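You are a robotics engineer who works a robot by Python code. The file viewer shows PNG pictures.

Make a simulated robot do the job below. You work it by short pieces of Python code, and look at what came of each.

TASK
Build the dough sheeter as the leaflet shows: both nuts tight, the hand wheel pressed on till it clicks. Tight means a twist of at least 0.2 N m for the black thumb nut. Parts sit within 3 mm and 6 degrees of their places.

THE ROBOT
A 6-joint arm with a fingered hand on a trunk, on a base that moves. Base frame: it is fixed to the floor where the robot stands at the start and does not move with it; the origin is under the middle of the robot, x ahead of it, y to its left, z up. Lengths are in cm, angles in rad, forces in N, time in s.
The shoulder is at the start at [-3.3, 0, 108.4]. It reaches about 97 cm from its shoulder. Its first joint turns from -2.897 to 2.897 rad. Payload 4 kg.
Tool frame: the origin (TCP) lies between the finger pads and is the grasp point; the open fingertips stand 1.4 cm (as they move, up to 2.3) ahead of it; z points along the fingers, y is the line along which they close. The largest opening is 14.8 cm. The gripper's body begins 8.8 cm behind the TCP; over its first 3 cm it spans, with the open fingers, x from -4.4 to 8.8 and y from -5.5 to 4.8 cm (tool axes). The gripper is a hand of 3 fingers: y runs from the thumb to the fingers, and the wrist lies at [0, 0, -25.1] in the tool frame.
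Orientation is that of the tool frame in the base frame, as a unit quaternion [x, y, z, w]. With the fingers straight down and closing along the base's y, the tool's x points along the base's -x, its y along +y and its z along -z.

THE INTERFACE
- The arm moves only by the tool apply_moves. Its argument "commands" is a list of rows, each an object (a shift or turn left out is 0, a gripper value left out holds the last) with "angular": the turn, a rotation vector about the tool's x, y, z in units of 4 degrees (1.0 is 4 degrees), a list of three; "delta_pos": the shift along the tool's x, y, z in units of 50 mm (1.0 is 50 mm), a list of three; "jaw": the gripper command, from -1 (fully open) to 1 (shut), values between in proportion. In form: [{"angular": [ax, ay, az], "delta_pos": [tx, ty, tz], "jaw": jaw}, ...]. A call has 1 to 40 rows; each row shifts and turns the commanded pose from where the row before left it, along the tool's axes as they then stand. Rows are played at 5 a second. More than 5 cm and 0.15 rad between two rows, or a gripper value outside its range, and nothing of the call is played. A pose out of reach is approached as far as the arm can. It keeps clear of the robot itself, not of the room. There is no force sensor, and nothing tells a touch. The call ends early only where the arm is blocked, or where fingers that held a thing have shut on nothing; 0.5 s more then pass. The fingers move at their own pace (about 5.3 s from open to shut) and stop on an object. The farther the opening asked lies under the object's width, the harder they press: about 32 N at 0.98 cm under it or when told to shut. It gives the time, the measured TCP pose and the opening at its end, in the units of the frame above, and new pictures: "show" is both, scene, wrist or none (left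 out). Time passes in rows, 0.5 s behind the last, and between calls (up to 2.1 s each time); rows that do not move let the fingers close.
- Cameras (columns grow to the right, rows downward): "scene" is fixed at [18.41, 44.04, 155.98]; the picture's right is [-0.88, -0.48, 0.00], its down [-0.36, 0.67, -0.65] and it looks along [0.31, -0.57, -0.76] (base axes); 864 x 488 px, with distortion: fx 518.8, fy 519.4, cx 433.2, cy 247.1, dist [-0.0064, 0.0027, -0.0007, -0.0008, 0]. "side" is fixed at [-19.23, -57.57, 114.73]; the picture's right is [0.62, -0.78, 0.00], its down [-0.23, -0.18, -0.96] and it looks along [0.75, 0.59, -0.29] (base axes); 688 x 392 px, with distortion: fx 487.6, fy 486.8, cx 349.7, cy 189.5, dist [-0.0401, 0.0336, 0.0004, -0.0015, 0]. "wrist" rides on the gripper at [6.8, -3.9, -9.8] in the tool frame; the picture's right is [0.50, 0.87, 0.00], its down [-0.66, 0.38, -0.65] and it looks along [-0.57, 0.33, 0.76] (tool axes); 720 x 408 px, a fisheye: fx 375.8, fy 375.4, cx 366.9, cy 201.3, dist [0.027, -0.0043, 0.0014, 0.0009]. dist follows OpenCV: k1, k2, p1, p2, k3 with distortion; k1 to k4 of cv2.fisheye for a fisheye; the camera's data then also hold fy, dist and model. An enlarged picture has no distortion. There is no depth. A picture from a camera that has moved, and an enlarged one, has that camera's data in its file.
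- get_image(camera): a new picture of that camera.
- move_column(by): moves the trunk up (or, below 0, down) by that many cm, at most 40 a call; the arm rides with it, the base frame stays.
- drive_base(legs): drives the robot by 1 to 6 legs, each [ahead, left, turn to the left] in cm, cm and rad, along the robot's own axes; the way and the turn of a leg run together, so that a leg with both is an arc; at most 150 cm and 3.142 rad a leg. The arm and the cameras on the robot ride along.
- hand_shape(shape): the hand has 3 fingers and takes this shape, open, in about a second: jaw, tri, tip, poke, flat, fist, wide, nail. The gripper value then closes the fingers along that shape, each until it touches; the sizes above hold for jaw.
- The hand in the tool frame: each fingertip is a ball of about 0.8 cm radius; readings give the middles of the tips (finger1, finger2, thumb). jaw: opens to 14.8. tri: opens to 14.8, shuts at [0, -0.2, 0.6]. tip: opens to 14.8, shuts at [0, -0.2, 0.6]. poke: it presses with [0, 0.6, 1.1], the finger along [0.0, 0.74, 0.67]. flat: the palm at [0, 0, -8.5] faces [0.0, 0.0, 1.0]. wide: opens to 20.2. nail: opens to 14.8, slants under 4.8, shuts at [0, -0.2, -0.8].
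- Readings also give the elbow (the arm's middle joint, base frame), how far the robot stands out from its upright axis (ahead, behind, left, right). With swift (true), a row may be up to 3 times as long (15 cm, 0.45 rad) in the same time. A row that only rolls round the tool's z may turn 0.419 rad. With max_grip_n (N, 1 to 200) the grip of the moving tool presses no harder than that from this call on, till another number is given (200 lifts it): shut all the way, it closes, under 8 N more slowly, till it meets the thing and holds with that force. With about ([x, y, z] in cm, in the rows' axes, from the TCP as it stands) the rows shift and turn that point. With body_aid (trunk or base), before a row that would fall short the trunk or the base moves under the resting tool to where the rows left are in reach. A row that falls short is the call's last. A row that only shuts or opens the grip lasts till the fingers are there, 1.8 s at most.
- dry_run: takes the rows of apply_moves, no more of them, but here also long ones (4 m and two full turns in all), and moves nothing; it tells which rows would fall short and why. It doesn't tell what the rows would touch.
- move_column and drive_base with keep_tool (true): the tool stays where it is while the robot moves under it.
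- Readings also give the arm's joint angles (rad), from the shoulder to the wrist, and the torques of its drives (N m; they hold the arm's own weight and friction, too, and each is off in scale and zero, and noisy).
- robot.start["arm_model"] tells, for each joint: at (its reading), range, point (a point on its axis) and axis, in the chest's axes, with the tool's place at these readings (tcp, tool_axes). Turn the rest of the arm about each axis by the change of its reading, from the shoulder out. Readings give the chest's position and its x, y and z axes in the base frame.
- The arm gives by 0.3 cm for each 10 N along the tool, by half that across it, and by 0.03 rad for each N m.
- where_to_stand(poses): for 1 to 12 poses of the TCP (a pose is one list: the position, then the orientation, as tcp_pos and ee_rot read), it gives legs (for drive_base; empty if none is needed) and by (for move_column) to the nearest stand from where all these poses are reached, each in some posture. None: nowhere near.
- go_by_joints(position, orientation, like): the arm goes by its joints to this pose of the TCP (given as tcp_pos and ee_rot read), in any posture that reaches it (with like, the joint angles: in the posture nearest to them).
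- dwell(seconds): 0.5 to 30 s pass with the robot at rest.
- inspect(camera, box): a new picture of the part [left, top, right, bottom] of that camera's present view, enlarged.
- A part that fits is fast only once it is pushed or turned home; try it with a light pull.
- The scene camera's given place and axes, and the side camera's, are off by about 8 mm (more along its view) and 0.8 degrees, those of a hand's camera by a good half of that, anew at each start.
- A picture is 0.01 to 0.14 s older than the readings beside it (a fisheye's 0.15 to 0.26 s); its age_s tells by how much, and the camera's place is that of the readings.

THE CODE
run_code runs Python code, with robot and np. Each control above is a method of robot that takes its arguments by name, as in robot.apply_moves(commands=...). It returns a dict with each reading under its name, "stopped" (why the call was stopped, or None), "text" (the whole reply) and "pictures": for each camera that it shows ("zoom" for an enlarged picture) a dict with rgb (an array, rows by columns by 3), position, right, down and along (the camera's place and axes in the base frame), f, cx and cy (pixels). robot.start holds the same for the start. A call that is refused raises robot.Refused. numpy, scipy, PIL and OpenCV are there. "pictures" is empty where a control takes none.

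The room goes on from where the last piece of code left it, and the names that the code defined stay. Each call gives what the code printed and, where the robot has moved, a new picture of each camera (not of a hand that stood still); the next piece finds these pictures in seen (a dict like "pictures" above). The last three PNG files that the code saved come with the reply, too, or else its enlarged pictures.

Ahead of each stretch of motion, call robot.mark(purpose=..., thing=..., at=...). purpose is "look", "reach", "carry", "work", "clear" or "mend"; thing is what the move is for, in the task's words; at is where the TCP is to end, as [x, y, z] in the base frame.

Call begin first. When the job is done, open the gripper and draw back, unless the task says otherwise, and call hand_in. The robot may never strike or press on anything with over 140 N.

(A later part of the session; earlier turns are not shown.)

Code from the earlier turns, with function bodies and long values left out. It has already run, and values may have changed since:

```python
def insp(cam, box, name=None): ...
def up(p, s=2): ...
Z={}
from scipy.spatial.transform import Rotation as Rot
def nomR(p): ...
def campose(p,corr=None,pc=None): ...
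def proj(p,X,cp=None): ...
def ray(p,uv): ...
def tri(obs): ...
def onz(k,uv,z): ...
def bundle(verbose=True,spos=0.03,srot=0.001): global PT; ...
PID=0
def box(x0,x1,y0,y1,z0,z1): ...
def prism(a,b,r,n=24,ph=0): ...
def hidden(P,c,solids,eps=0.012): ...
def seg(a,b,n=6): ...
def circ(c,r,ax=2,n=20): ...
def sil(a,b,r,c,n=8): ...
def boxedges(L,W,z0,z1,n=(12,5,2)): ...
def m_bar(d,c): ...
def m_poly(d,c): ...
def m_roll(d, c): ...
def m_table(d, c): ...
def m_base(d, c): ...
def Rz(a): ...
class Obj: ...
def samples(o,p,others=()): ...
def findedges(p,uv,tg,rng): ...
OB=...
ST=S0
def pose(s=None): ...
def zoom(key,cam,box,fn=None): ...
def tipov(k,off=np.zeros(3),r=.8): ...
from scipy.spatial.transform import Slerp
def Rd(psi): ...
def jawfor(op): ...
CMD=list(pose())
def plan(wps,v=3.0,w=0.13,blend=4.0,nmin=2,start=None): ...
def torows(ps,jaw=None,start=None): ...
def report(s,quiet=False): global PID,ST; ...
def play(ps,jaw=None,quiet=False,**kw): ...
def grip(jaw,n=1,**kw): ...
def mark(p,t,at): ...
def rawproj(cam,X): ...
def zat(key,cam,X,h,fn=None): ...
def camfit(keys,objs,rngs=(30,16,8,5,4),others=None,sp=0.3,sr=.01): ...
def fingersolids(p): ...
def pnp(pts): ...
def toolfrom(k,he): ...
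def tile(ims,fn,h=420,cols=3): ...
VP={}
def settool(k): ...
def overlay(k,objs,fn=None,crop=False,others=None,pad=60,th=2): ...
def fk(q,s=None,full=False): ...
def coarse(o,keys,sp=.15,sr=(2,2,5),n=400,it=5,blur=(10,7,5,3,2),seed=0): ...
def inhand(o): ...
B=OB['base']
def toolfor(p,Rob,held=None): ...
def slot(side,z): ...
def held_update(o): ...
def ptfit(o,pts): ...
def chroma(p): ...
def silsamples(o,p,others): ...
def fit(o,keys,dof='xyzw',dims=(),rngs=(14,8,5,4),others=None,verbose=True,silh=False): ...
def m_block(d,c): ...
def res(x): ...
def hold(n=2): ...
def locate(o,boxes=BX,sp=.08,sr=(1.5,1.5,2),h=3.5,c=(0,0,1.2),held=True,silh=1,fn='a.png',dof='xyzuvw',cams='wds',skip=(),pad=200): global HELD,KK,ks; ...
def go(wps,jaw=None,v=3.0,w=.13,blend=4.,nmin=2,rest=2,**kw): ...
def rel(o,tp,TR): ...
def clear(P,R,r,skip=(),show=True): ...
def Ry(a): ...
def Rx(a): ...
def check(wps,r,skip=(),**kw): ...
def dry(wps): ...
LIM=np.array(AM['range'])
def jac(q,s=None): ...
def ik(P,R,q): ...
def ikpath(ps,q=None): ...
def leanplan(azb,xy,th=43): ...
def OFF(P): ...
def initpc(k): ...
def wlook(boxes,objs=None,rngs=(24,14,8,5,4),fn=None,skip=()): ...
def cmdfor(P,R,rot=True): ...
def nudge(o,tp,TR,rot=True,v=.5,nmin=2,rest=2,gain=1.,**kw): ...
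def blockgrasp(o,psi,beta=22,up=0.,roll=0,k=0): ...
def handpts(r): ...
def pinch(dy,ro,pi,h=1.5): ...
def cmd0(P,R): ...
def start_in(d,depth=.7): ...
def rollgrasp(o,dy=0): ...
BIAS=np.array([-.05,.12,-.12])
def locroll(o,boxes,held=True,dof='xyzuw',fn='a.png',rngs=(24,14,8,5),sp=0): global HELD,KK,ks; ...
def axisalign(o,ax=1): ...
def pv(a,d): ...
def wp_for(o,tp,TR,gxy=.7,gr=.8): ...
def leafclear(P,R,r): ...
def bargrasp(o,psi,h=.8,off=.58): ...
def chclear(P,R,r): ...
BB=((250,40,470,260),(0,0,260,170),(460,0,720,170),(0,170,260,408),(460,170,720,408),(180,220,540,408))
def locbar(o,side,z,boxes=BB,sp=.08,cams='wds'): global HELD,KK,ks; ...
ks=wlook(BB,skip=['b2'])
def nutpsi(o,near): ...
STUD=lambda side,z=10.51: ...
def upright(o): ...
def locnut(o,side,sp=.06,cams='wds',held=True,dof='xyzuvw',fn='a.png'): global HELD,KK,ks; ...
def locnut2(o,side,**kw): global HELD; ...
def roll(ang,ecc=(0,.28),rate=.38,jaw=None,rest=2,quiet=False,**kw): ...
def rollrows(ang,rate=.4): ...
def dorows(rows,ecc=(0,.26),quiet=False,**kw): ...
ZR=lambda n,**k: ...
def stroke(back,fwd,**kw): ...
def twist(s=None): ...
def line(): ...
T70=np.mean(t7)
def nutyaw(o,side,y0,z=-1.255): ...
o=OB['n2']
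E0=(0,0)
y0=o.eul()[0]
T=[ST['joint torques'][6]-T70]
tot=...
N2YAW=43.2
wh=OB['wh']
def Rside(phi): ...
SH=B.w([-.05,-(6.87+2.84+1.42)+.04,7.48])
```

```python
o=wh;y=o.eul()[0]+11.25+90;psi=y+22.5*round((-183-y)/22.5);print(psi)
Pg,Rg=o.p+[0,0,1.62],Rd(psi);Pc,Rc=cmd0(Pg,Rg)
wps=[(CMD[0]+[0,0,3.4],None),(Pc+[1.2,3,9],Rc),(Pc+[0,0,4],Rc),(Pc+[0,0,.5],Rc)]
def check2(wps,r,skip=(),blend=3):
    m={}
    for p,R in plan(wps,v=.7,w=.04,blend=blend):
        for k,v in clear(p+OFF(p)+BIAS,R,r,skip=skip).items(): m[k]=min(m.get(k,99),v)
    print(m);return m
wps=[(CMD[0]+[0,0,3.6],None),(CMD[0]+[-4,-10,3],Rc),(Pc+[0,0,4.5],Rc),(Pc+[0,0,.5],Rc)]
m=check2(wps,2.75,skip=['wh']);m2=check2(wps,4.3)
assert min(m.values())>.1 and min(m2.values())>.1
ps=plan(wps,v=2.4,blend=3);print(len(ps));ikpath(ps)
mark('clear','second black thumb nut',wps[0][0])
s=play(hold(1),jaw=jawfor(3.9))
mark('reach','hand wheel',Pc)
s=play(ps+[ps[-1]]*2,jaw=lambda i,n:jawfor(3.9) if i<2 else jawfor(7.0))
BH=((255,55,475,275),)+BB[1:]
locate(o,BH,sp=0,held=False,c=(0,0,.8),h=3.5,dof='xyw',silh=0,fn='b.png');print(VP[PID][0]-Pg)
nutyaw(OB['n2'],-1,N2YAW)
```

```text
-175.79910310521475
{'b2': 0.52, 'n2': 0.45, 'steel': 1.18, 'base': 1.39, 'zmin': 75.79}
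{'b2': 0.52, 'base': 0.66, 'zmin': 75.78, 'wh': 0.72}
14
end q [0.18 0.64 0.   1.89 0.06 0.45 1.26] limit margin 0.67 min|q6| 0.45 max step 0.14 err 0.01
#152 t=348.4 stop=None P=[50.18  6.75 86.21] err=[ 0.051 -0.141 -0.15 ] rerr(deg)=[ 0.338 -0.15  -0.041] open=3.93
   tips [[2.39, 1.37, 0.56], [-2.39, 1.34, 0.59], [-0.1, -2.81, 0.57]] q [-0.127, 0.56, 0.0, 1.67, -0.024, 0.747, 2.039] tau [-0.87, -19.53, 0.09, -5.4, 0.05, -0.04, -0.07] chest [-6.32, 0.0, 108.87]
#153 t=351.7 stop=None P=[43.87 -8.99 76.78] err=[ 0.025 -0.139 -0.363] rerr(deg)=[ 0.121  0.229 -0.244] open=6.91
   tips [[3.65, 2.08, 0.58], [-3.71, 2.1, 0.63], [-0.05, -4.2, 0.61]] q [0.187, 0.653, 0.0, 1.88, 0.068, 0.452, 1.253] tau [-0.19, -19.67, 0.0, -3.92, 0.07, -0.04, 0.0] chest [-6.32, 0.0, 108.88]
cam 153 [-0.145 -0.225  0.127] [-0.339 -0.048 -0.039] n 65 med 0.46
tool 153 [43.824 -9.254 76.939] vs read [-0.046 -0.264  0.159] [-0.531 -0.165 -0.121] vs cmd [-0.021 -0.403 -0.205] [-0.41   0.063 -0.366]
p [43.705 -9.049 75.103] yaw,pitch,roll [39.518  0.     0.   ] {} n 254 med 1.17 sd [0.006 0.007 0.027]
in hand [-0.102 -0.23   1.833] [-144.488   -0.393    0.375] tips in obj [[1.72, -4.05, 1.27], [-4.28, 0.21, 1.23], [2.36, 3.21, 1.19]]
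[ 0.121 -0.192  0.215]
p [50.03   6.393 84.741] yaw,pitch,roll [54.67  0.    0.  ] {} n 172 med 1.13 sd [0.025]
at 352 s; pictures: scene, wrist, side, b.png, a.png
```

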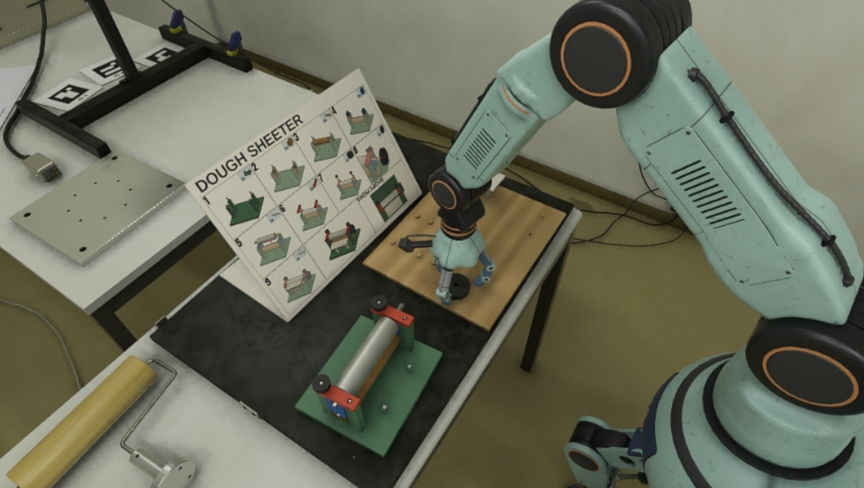

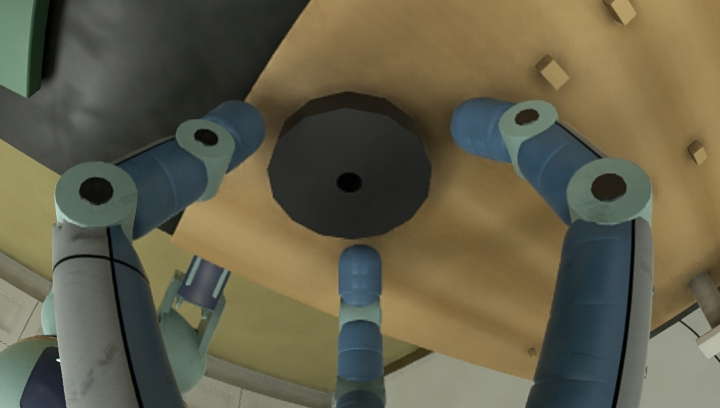

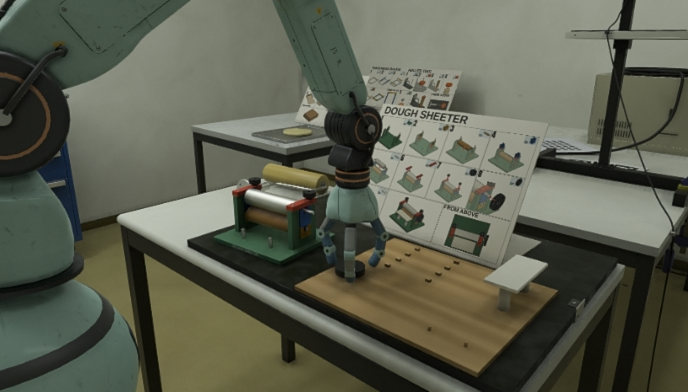

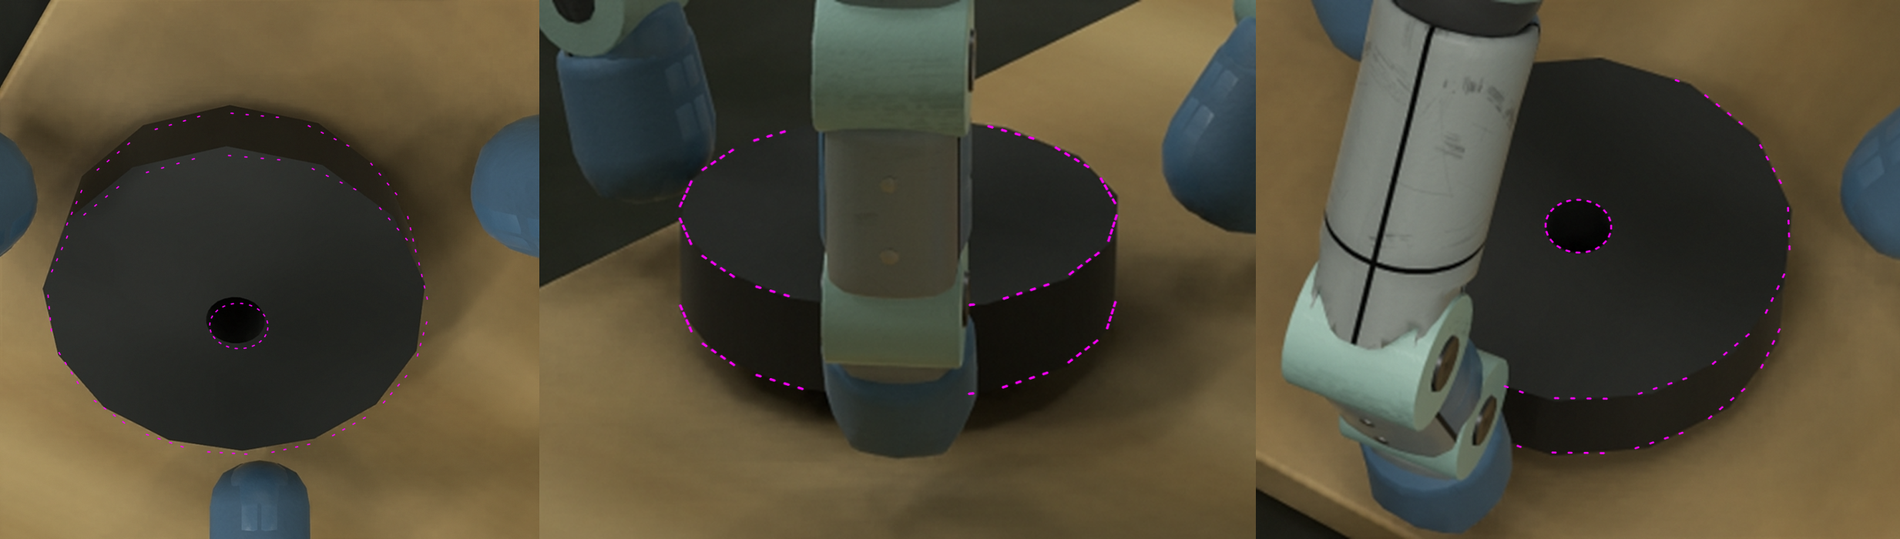

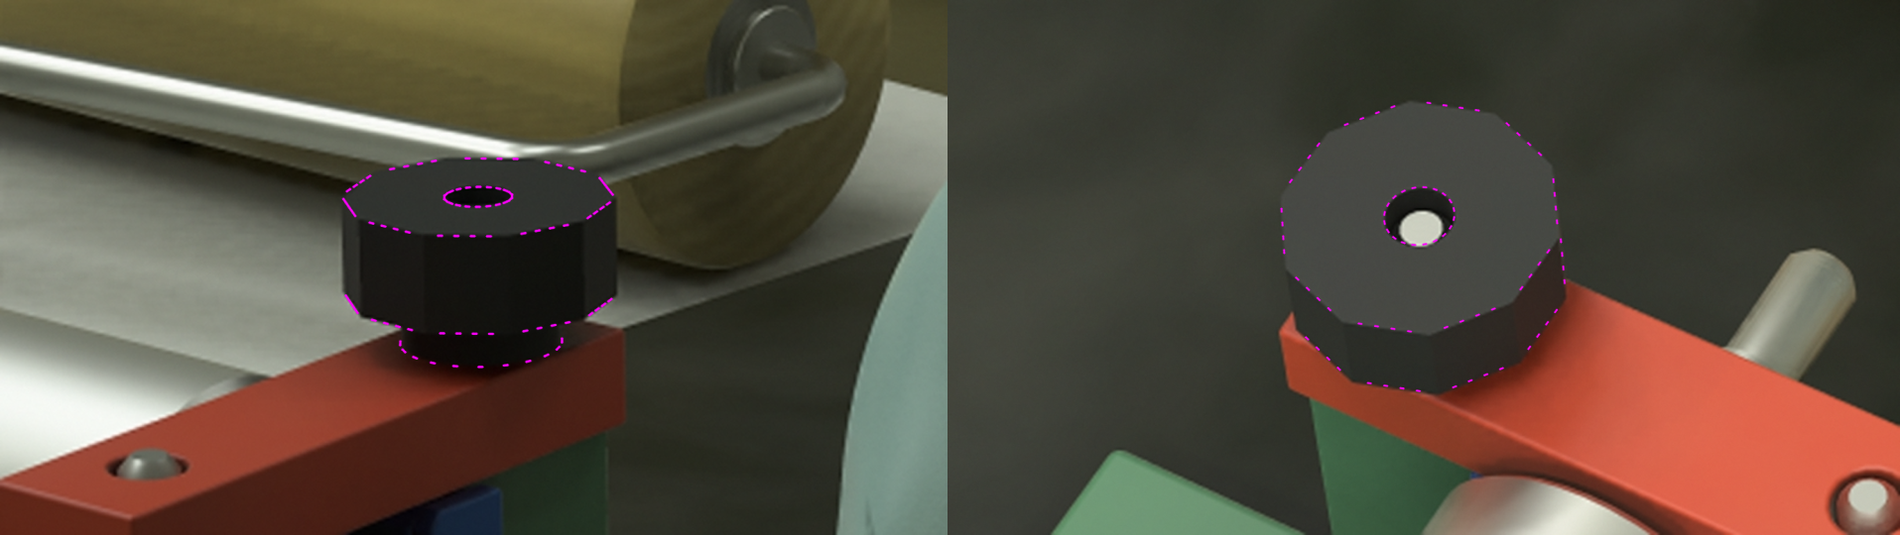

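```python
print(pose(),CMD,Pg,PID)
```

```text
(array([43.87, -8.99, 76.78]), array([[ 0.997,  0.072, -0.004],
       [ 0.072, -0.997, -0.   ],
       [-0.004, -0.   , -1.   ]])) [array([43.845, -8.851, 77.143]), array([[ 0.997,  0.076,  0.   ],
       [ 0.076, -0.997, -0.002],
       [-0.   ,  0.002, -1.   ]])] [43.704 -9.062 76.723] 153
at 352 s; pictures: none, as the robot has not moved
```

```python
o=wh=OB['wh']
mark('reach','hand wheel',Pg)
ps=plan([(CMD[0]+[-.05,.25,-.2],None)],v=.3,nmin=2)
ps=ps+[ps[-1]]*6
s=play(ps,jaw=[jawfor(6.6),jawfor(6.2)]+[1]*(len(ps)-2) if False else 1,max_grip_n=22)
print(ST['fingertips'],ST.get('opening'))
```

```text
#154 t=354.5 stop=None P=[43.89 -8.87 76.79] err=[ 0.095 -0.269 -0.153] rerr(deg)=[ 0.121  0.229 -0.244] open=5.0
   tips [[2.76, 1.61, 0.48], [-2.71, 1.65, 0.5], [0.0, -3.18, 0.4]] q [0.182, 0.653, 0.0, 1.885, 0.066, 0.445, 1.26] tau [-0.17, -17.76, 0.37, -3.29, 0.09, 0.16, -0.02] chest [-6.33, 0.0, 108.87]
[[2.76, 1.61, 0.48], [-2.71, 1.65, 0.5], [0.0, -3.18, 0.4]] 5.0
at 355 s; pictures: scene, wrist, side
```

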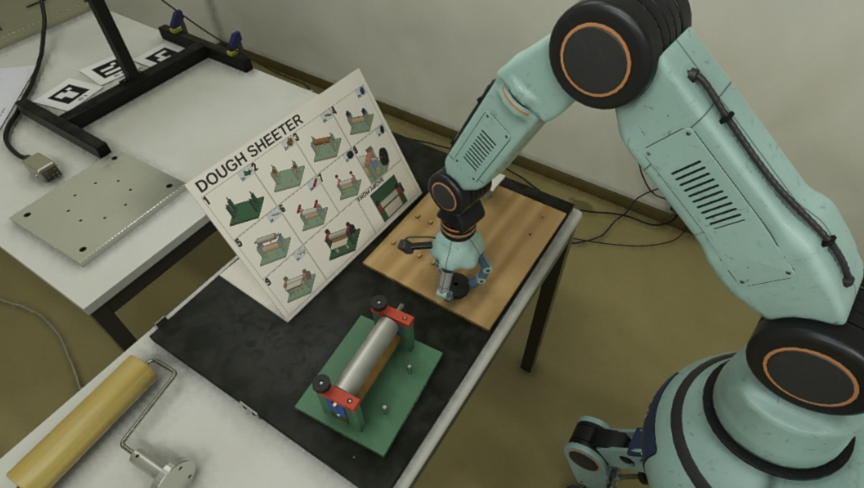

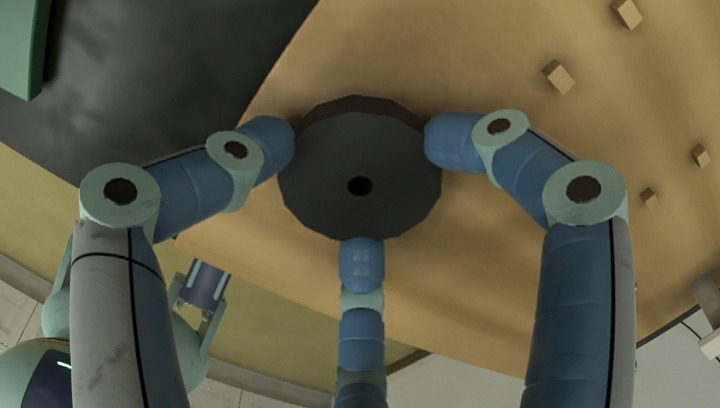

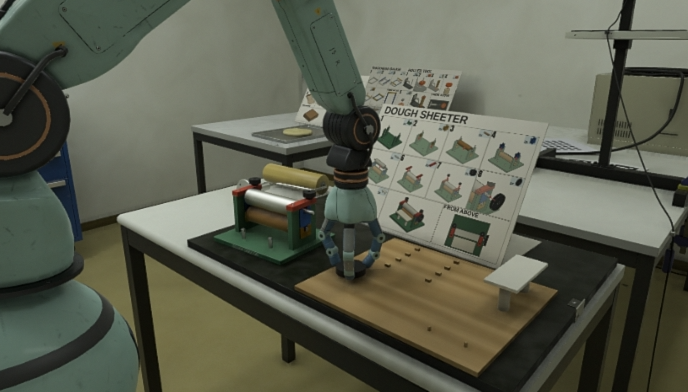

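```python
locate(o,BH,held=False,c=(0,0,.8),h=3.5,silh=0)
print(o.p,o.d)
```

```text
cam 154 [-0.024 -0.301  0.103] [-0.118  0.048  0.121] n 64 med 0.43
tool 154 [43.764 -8.993 76.9  ] vs read [-0.126 -0.123  0.11 ] [-0.331 -0.253 -0.07 ] vs cmd [-0.031 -0.392 -0.043] [-0.209 -0.024 -0.314]
p [43.812 -9.052 75.13 ] yaw,pitch,roll [35.451 -0.22   0.617] {} n 213 med 1.27 sd [0.007 0.011 0.007 0.005 0.003 0.02 ]
in hand [0.044 0.052 1.771] [-148.608   -0.397    0.907] tips in obj [[1.52, -2.72, 1.32], [-3.17, 0.09, 1.29], [1.66, 2.8, 1.32]]
[43.812 -9.052 75.13 ] {'n': 16, 'R': np.float64(2.7717803503534704), 'H': np.float64(1.7054303546829048), 'h0': np.float64(0.5060060063194527), 'r': np.float64(0.423303116152289), 'rh': np.float64(1.0), 'hub': 1}
at 355 s; pictures: a.png
```

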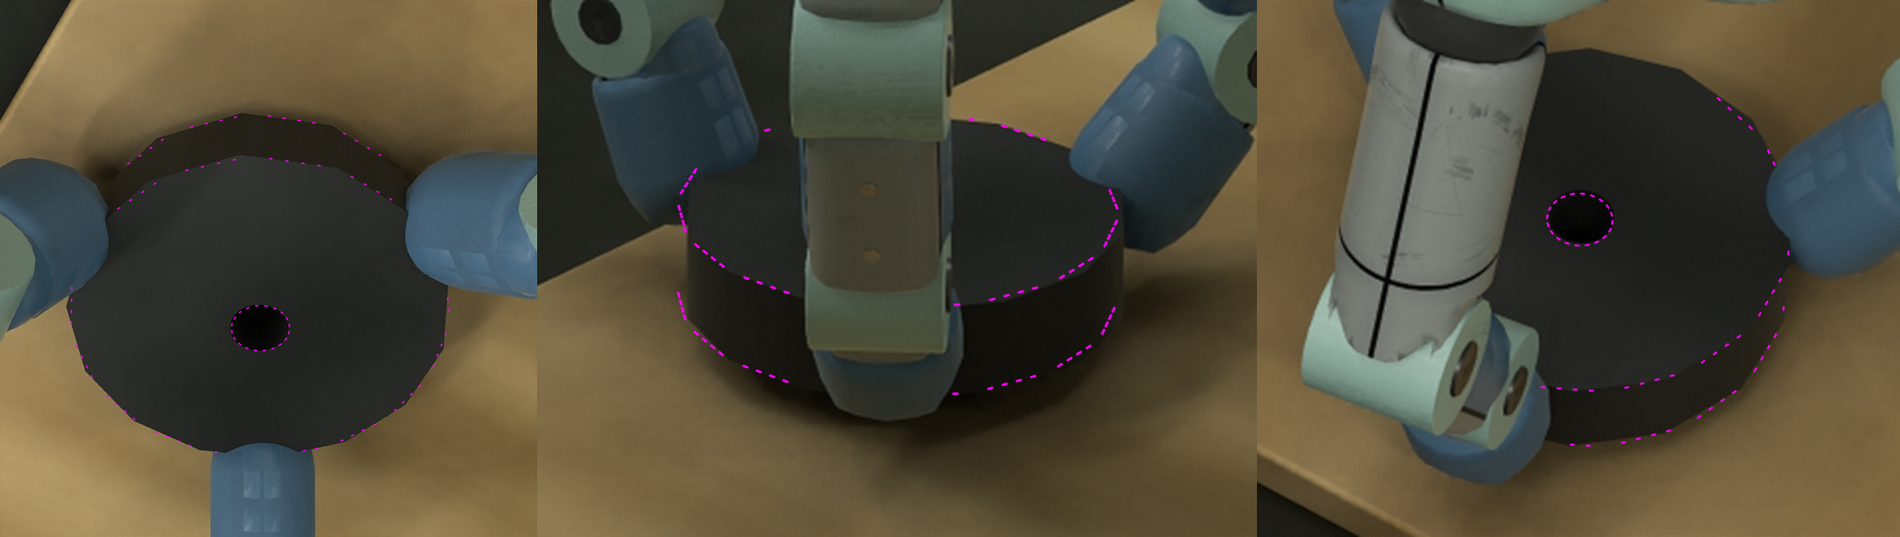

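```python
yB=B.R[:,1]
Rf=Rside(-180)
Pf=SH-yB*(1.77+1.2)
Pc,Rc=cmd0(Pf,Rf)
print(Pf,Pc,Rc)
Rm=Slerp([0,1],Rot.from_matrix([CMD[1],Rc]))
wps=[(CMD[0]+[0,0,3.5],None),(np.array([46.5,-5.5,84]),Rm(.8).as_matrix()),(Pc-yB*2,Rc),(Pc,Rc)]
ps=plan(wps,v=2,w=.12,blend=3);print(len(ps))
ikpath(ps)
check2(wps,3.2,['wh'])
dry(wps)
```

```text
[47.779  0.218 82.966] [47.947  0.49  82.886] [[ 1.     0.    -0.031]
 [ 0.031 -0.002  1.   ]
 [-0.    -1.    -0.002]]
18
end q [0.42 1.24 0.   1.24 1.2  1.83 0.44] limit margin 0.16 min|q6| 0.45 max step 0.19 err 0.01
{'zmin': 75.82, 'tab': 1.15}
every row is in reach
at 355 s; pictures: scene, wrist, side
```

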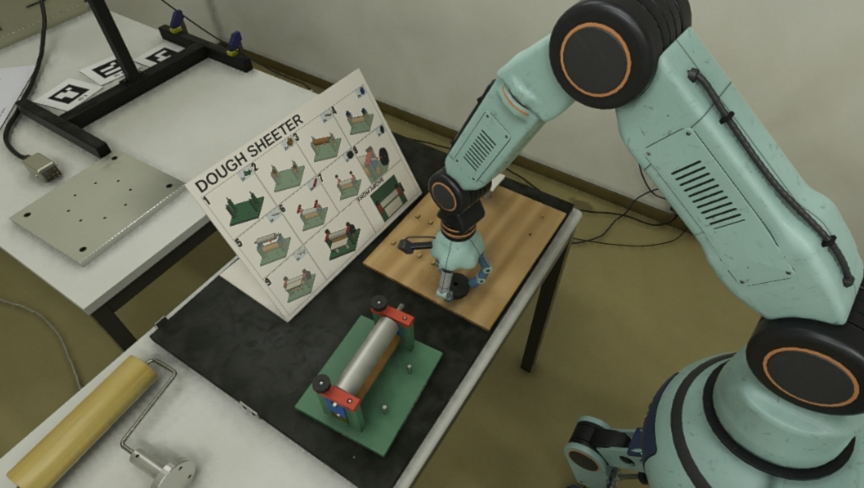

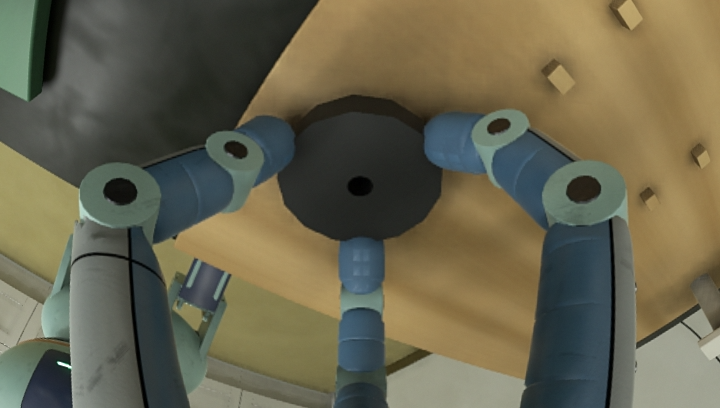

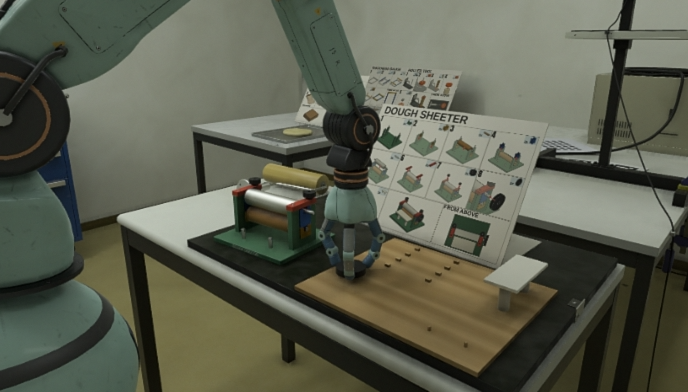

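```python
wps=[(CMD[0]+[0,0,3.5],None),(np.array([46.6,-3.5,84]),Rm(.7).as_matrix()),(Pc-yB*.8,Rm(.95).as_matrix()),(Pc,Rc)]
ps=plan(wps,v=2,w=.12,blend=3);print(len(ps))
for p,R in ps: print(p.round(1),clear(p+OFF(p)+BIAS,R,3.2,skip=['wh']),leafclear(p,R,3.2))
st=OB['steel'];print(st.d,(st.p-B.p)@B.R)
KK=[]
for i,y in enumerate((-9,8)):
    for cam in('side','scene'): k=zat(f'r{cam}{i}',cam,st.w([0,y,0]),3.5);Z[k]['tool']=VP[PID];KK.append(k)
tile([overlay(k,[st],crop=False) for k in KK],'a.png',520,2)
```

```text
17
[43.8 -8.6 77.6] {'zmin': 76.25} 15.74
[43.8 -8.6 78.9] {'zmin': 77.56} 16.39
[43.9 -8.4 80.3] {'zmin': 78.93} 16.97
[44.2 -7.9 80.9] {'zmin': 79.33} 16.94
[44.5 -7.4 81.3] {'zmin': 79.54} 16.76
[44.8 -6.8 81.7] {'zmin': 79.76} 16.59
[45.1 -6.3 82.1] {'zmin': 80.0} 16.42
[45.4 -5.7 82.5] {'zmin': 80.26} 16.22
[45.7 -5.2 82.8] {'zmin': 80.54} 15.88
[46.  -4.6 83.2] {'zmin': 80.84} 15.55
[46.3 -4.1 83.6] {'zmin': 81.14} 15.2
[46.6 -3.4 83.7] {'zmin': 81.26} 14.74
[47.  -2.5 83.6] {'zmin': 81.08} 14.17
[47.4 -1.6 83.3] {'zmin': 80.56} 13.48
[47.8 -0.6 83. ] {'zmin': 79.66} 12.65
[48.   0.1 82.9] {'zmin': 78.52} 11.59
[47.9  0.5 82.9] {'zmin': 77.52} 11.16
{'R': np.float64(1.7974897288221583), 'L': np.float64(13.738440005359722), 'r': np.float64(0.4940325615949302), 'a': np.float64(2.276595407985278), 'b': np.float64(2.8367127335523277), 'e': np.float64(1.4185424082191989), 'r2': np.float64(0.39797010381292836)} [-0.05  0.04  7.48]
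at 355 s; pictures: a.png
```

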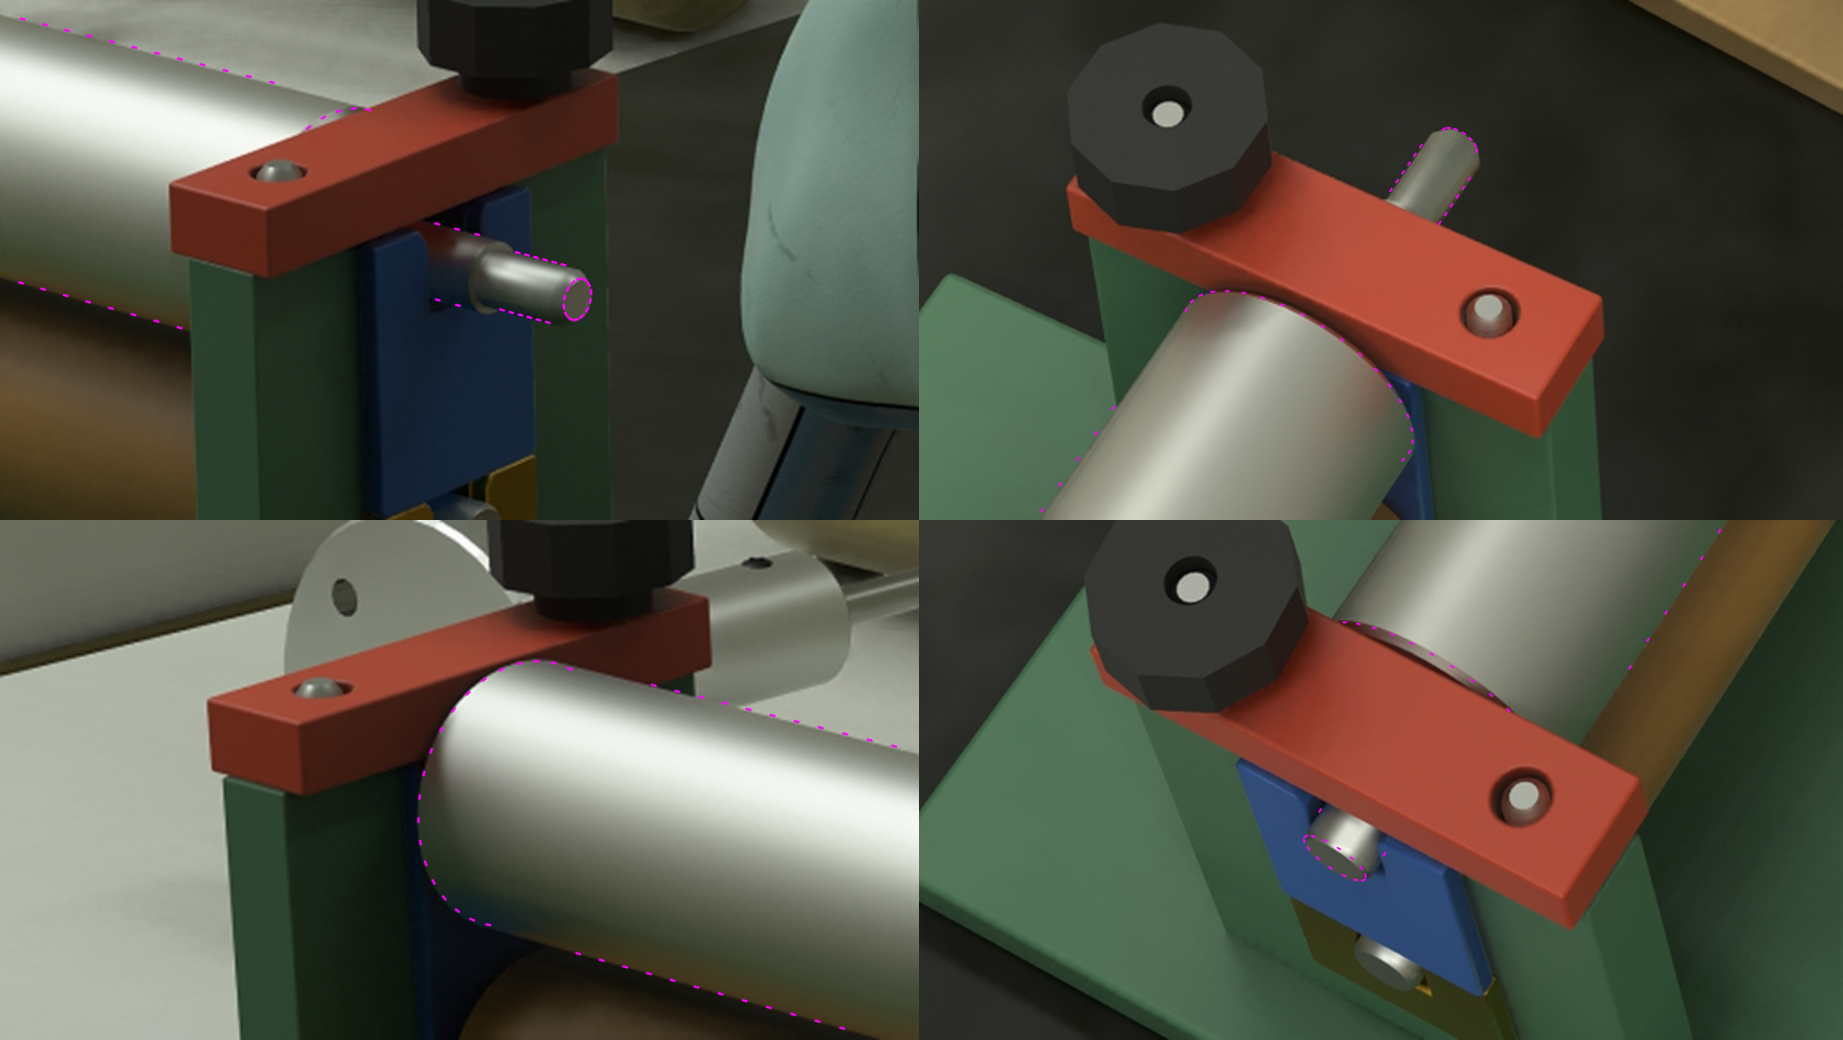

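```python
mark('carry','hand wheel',Pf)
wps=[(CMD[0]+[0,0,3.5],None),(np.array([46.6,-3.5,84]),Rm(.7).as_matrix()),(Pc-yB*.8,Rm(.95).as_matrix()),(Pc,Rc)]
s=go(wps,jaw=1,v=1.5,w=.09,blend=3,rest=2)
print(ST['fingertips'])
```

```text
#155 t=359.7 stop=None P=[47.89  0.39 82.67] err=[-0.057 -0.1   -0.216] rerr(deg)=[0.291 0.084 0.072] open=5.0
   tips [[2.82, 1.68, 0.6], [-2.72, 1.59, 0.53], [0.0, -3.18, 0.4]] q [0.419, 1.251, 0.0, 1.234, 1.203, 1.836, 0.442] tau [1.14, -23.73, 0.21, -3.64, 0.45, 1.01, -0.11] chest [-6.33, 0.0, 108.88]
[[2.82, 1.68, 0.6], [-2.72, 1.59, 0.53], [0.0, -3.18, 0.4]]
at 360 s; pictures: scene, wrist, side
```

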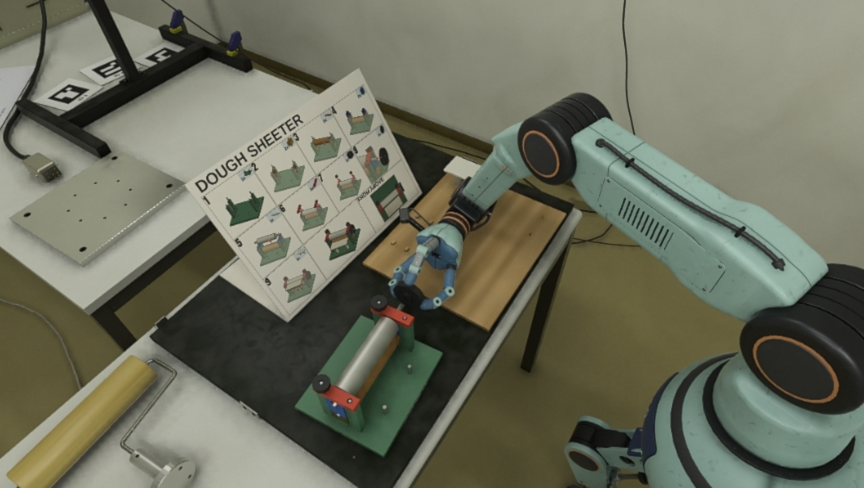

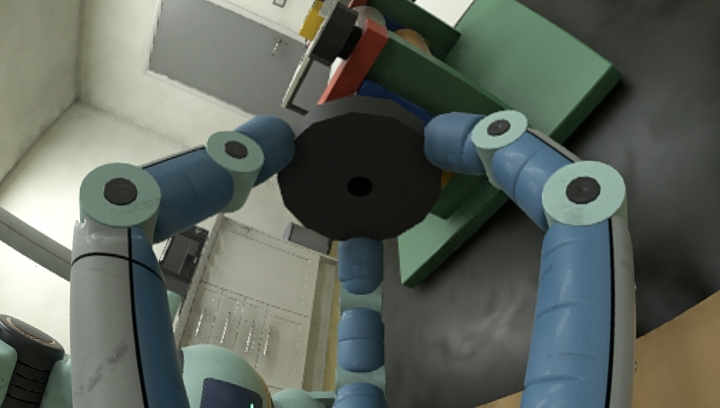

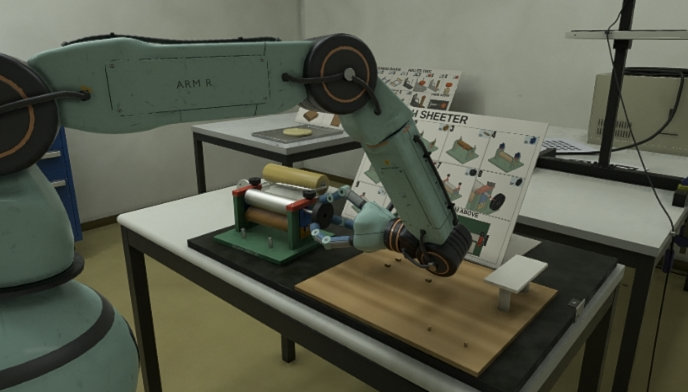

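```python
print(BH)
BH2=[BH[0],[300,0,470,120],[460,0,630,130],[380,170,560,300]]
locate(o,BH2,sp=0,c=(0,0,.8),h=3.8,silh=0)
def relw():
    d=(o.p-SH)@B.R; ax=-o.R[:,2]@B.R
    print('hub face vs tip (B axes)',d,'axis tilt deg (x,z)',np.degrees(ax[[0,2]]));return d,ax
relw()
tile([overlay(k,[B,OB['b1'],OB['b2']],crop=False) for k in ks[1:]],'b.png',450)
```

```text
((255, 55, 475, 275), (0, 0, 260, 170), (460, 0, 720, 170), (0, 170, 260, 408), (460, 170, 720, 408), (180, 220, 540, 408))
cam 155 [-0.05  -0.217 -0.132] [ 0.628 -0.055 -0.24 ] n 780 med 0.93
tool 155 [47.795  0.198 82.938] vs read [-0.095 -0.192  0.268] [ 0.319  0.032 -0.208] vs cmd [-0.152 -0.292  0.052] [ 0.61   0.115 -0.135]
p [47.805  1.93  82.926] yaw,pitch,roll [  0.833 -30.298  91.157] {} n 283 med 1.46 sd [0.009 0.008 0.007 0.004 0.023 0.003]
in hand [0.06  0.026 1.732] [-149.595   -0.466    0.325] tips in obj [[1.55, -2.82, 1.14], [-3.18, 0.07, 1.23], [1.58, 2.8, 1.3]]
hub face vs tip (B axes) [ 0.074 -1.259 -0.04 ] axis tilt deg (x,z) [0.204 0.999]
at 360 s; pictures: a.png, b.png
```

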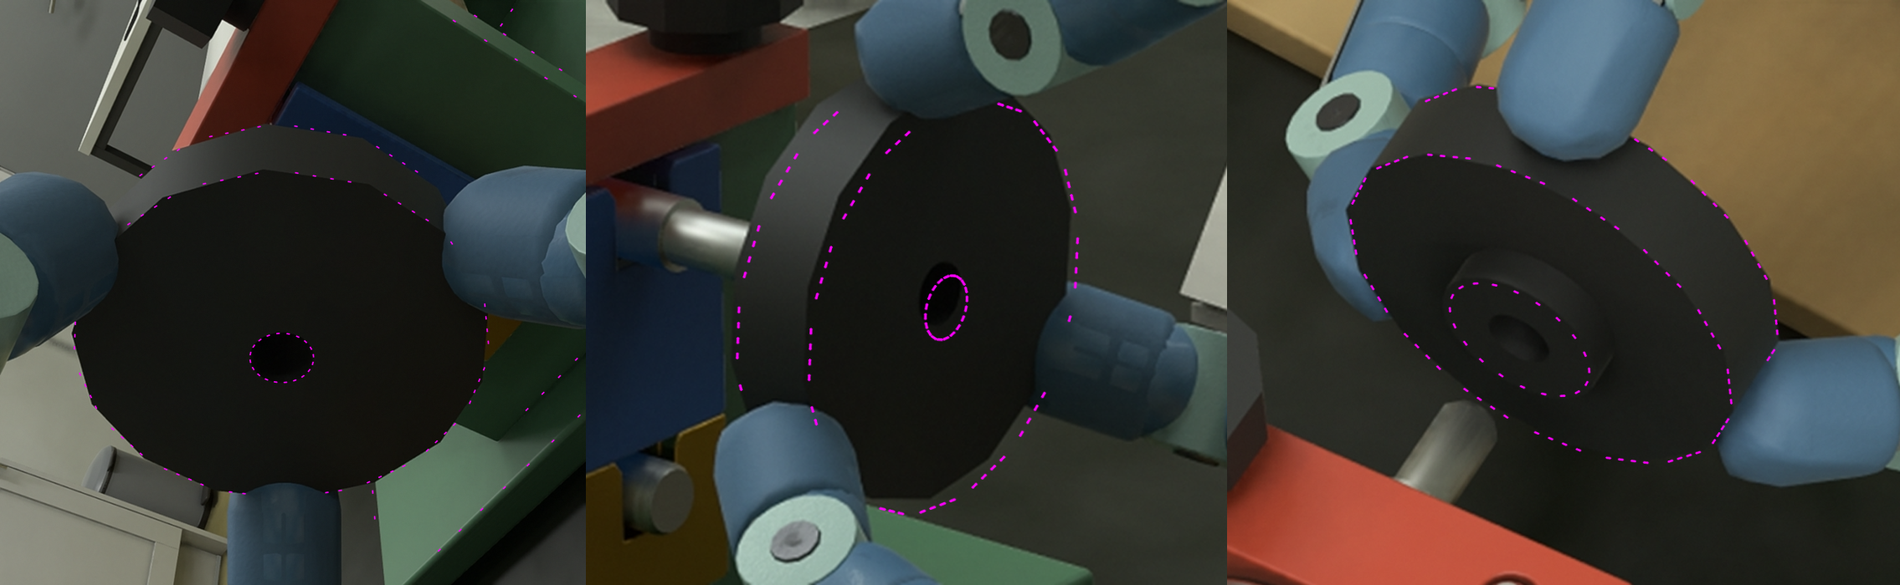

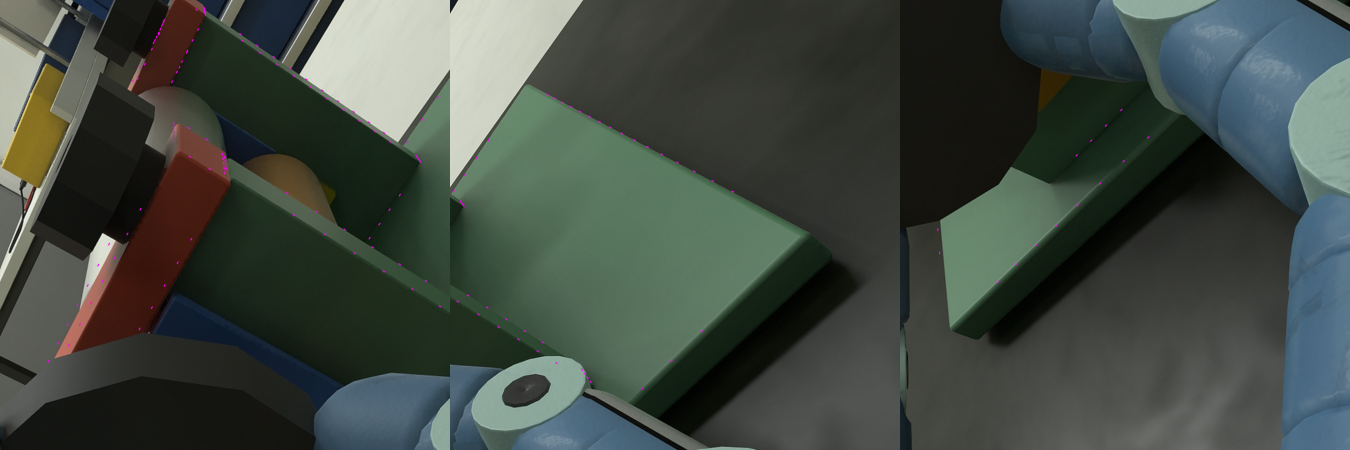

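```python
p0,R0_=o.p.copy(),o.R.copy()
o.p=o.p+[0,0.12,0.15]
fit(o,['dg','sg'],'xyzuvw',rngs=(20,12,8,5),silh=0)
relw();inhand(o)
def gam(a,g=.5): return (255*(np.asarray(a)/255.)**g).astype(np.uint8)
tile([gam(overlay(k,[o,st],crop=False)) for k in ('dg','sg')],'a.png',540)
```

```text
p [47.756  2.011 83.084] yaw,pitch,roll [  1.757 -29.543  90.311] {} n 198 med 0.81 sd [0.007 0.006 0.009 0.004 0.028 0.003]
hub face vs tip (B axes) [ 0.027 -1.178  0.118] axis tilt deg (x,z) [-0.289  0.271]
in hand [ 0.013 -0.131  1.815] [-150.358    0.326   -0.06 ] tips in obj [[1.54, -2.96, 1.22], [-3.23, -0.15, 1.27], [1.49, 2.66, 1.43]]
at 360 s; pictures: a.png
```

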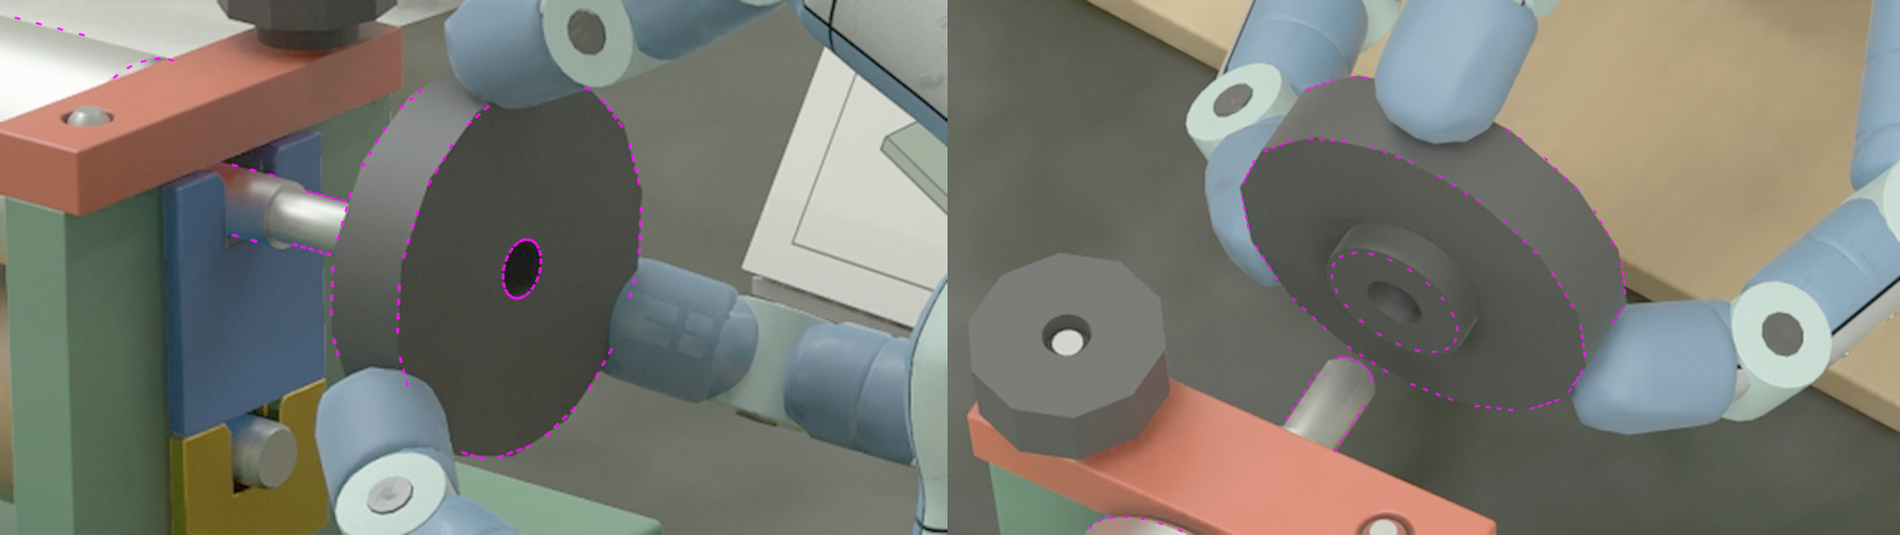

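```python
o.d['rh']=1.1
def wmeas(dp=(0,0,0),rn=(20,12,8,5)):
    o.p=o.p+B.R@np.array(dp)
    zat('dg','side',o.w((0,0,.8)),3.8);zat('sg','scene',o.w((0,0,.8)),3.8)
    P,R=pose();Z['dg']['tool']=Z['sg']['tool']=(P+[-.14,-.12,.42],R)
    fit(o,['dg','sg'],'xyzuvw',rngs=rn,silh=0)
    tile([gam(overlay(k,[o,st],crop=False)) for k in ('dg','sg')],'a.png',540)
    print('hub - TCP read',(o.p-P)@B.R)
    return relw()
dv=np.array([-.02,1.08,-.1])
mark('carry','hand wheel',CMD[0]+B.R@dv)
s=go([(CMD[0]+B.R@dv,None)],jaw=1,v=.6,rest=2)
d,ax=wmeas(dv)
```

```text
#156 t=361.0 stop=None P=[47.99  1.39 82.64] err=[ 0.093 -0.179 -0.146] rerr(deg)=[ 0.13   0.    -0.008] open=5.0
   tips [[2.78, 1.62, 0.55], [-2.72, 1.59, 0.53], [0.0, -3.18, 0.4]] q [0.403, 1.244, 0.0, 1.257, 1.211, 1.82, 0.429] tau [1.39, -23.13, -0.08, -3.61, 0.52, 1.13, -0.02] chest [-6.32, 0.0, 108.87]
p [47.726  3.119 82.968] yaw,pitch,roll [  1.759 -29.     89.963] {} n 187 med 0.84 sd [0.006 0.005 0.009 0.003 0.026 0.003]
hub - TCP read [-0.215  1.736  0.328]
hub face vs tip (B axes) [ 0.028 -0.069  0.002] axis tilt deg (x,z) [-0.12  -0.032]
at 361 s; pictures: scene, wrist, side, a.png
```

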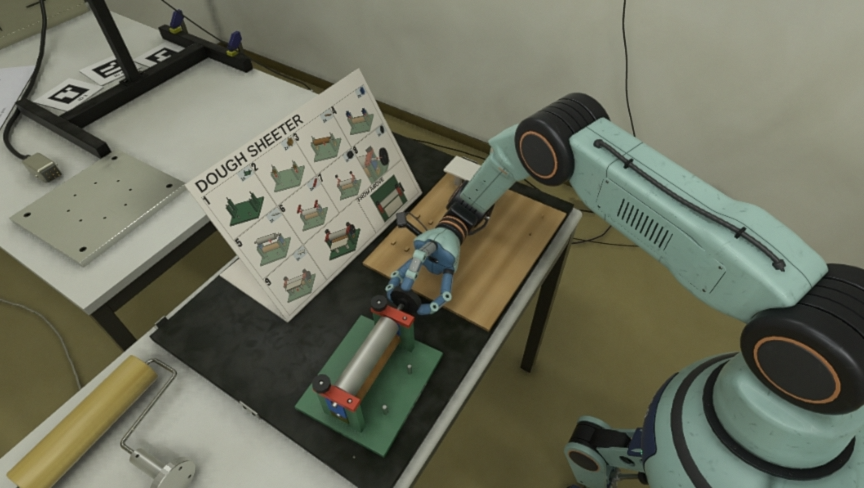

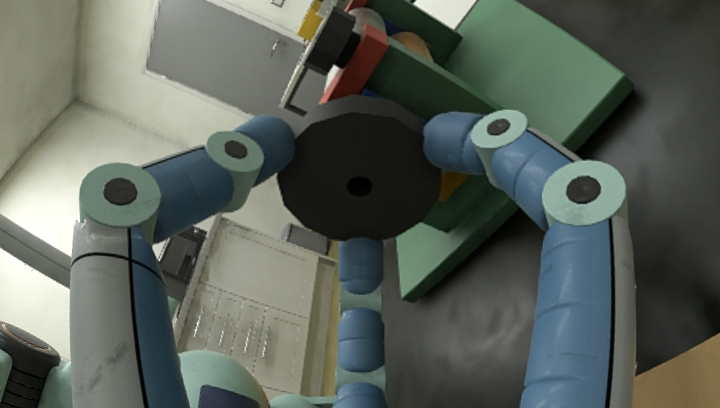

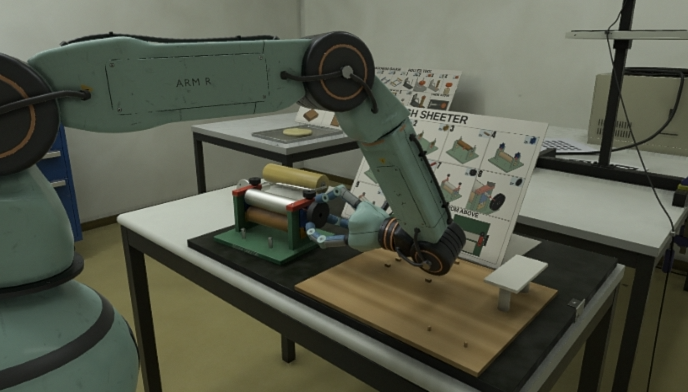

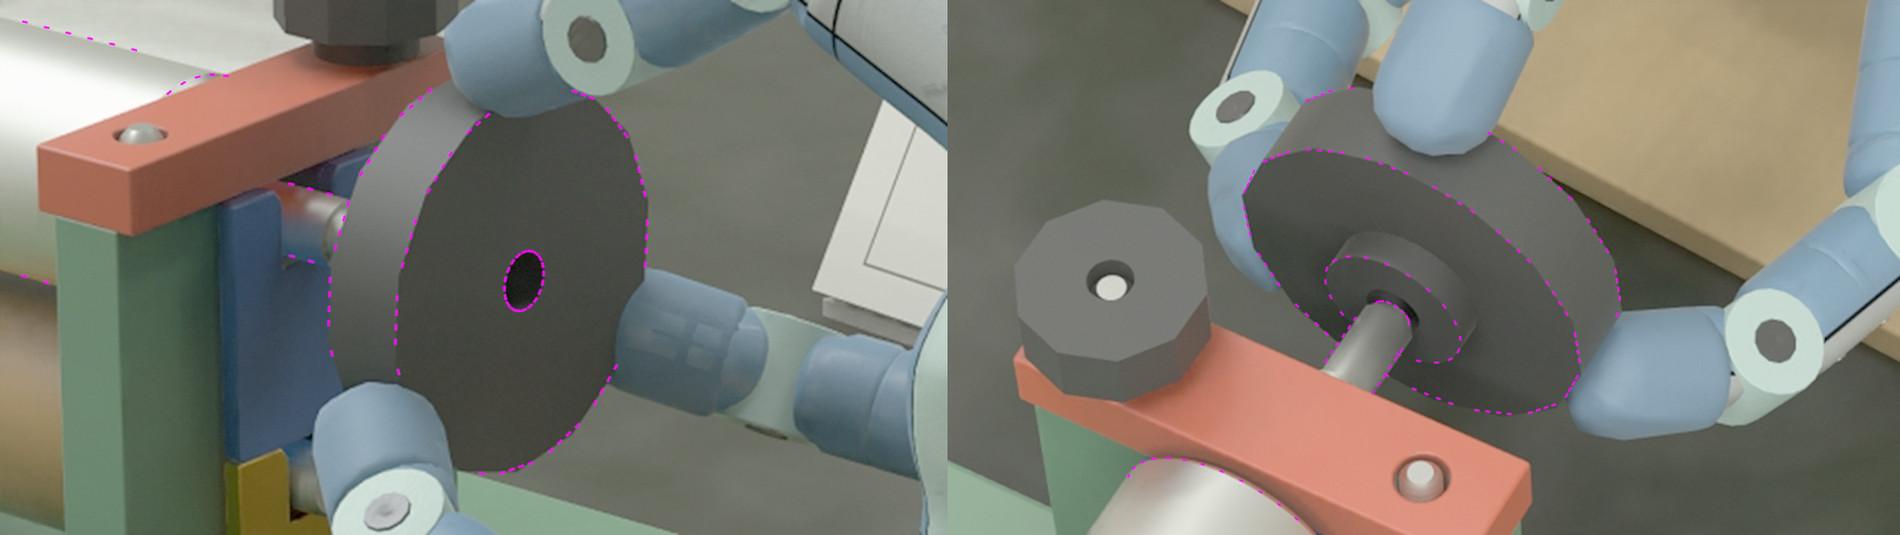

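```python
dv=np.array([-.02,.5,0])
mark('work','hand wheel',CMD[0]+B.R@np.array([0,1.7,0]))
s=go([(CMD[0]+B.R@dv,None)],jaw=1,v=.3,rest=2)
d,ax=wmeas(dv)
def frame_check(fn='b.png'):
    K=[]
    for nm,cam,X,h in(('fa','scene',B.w([0,8.5,7.5]),3.5),('fb','side',B.w([-5,0,1]),7),('fc','scene',B.w([-5,0,1]),7)):
        k=zat(nm,cam,X,h);P,R=pose();Z[k]['tool']=(P+[-.14,-.12,.42],R);K.append(k)
    tile([overlay(k,[B,st],crop=False) for k in K],fn,360)
    return K
frame_check()
```

```text
#157 t=362.3 stop=None P=[47.73  1.87 82.55] err=[-0.133 -0.198 -0.236] rerr(deg)=[ 0.13   0.    -0.008] open=5.0
   tips [[2.78, 1.62, 0.55], [-2.84, 1.69, 0.54], [0.0, -3.18, 0.4]] q [0.394, 1.237, 0.0, 1.272, 1.216, 1.813, 0.424] tau [1.28, -23.98, 0.02, -4.19, 0.62, 1.46, -0.07] chest [-6.31, 0.0, 108.87]
p [47.641  3.608 82.998] yaw,pitch,roll [  1.837 -30.176  89.789] {} n 187 med 0.85 sd [0.006 0.005 0.008 0.004 0.027 0.003]
hub - TCP read [-0.039  1.74   0.448]
hub face vs tip (B axes) [-0.042  0.422  0.032] axis tilt deg (x,z) [-0.11  -0.182]
at 362 s; pictures: scene, wrist, side, a.png, b.png
```

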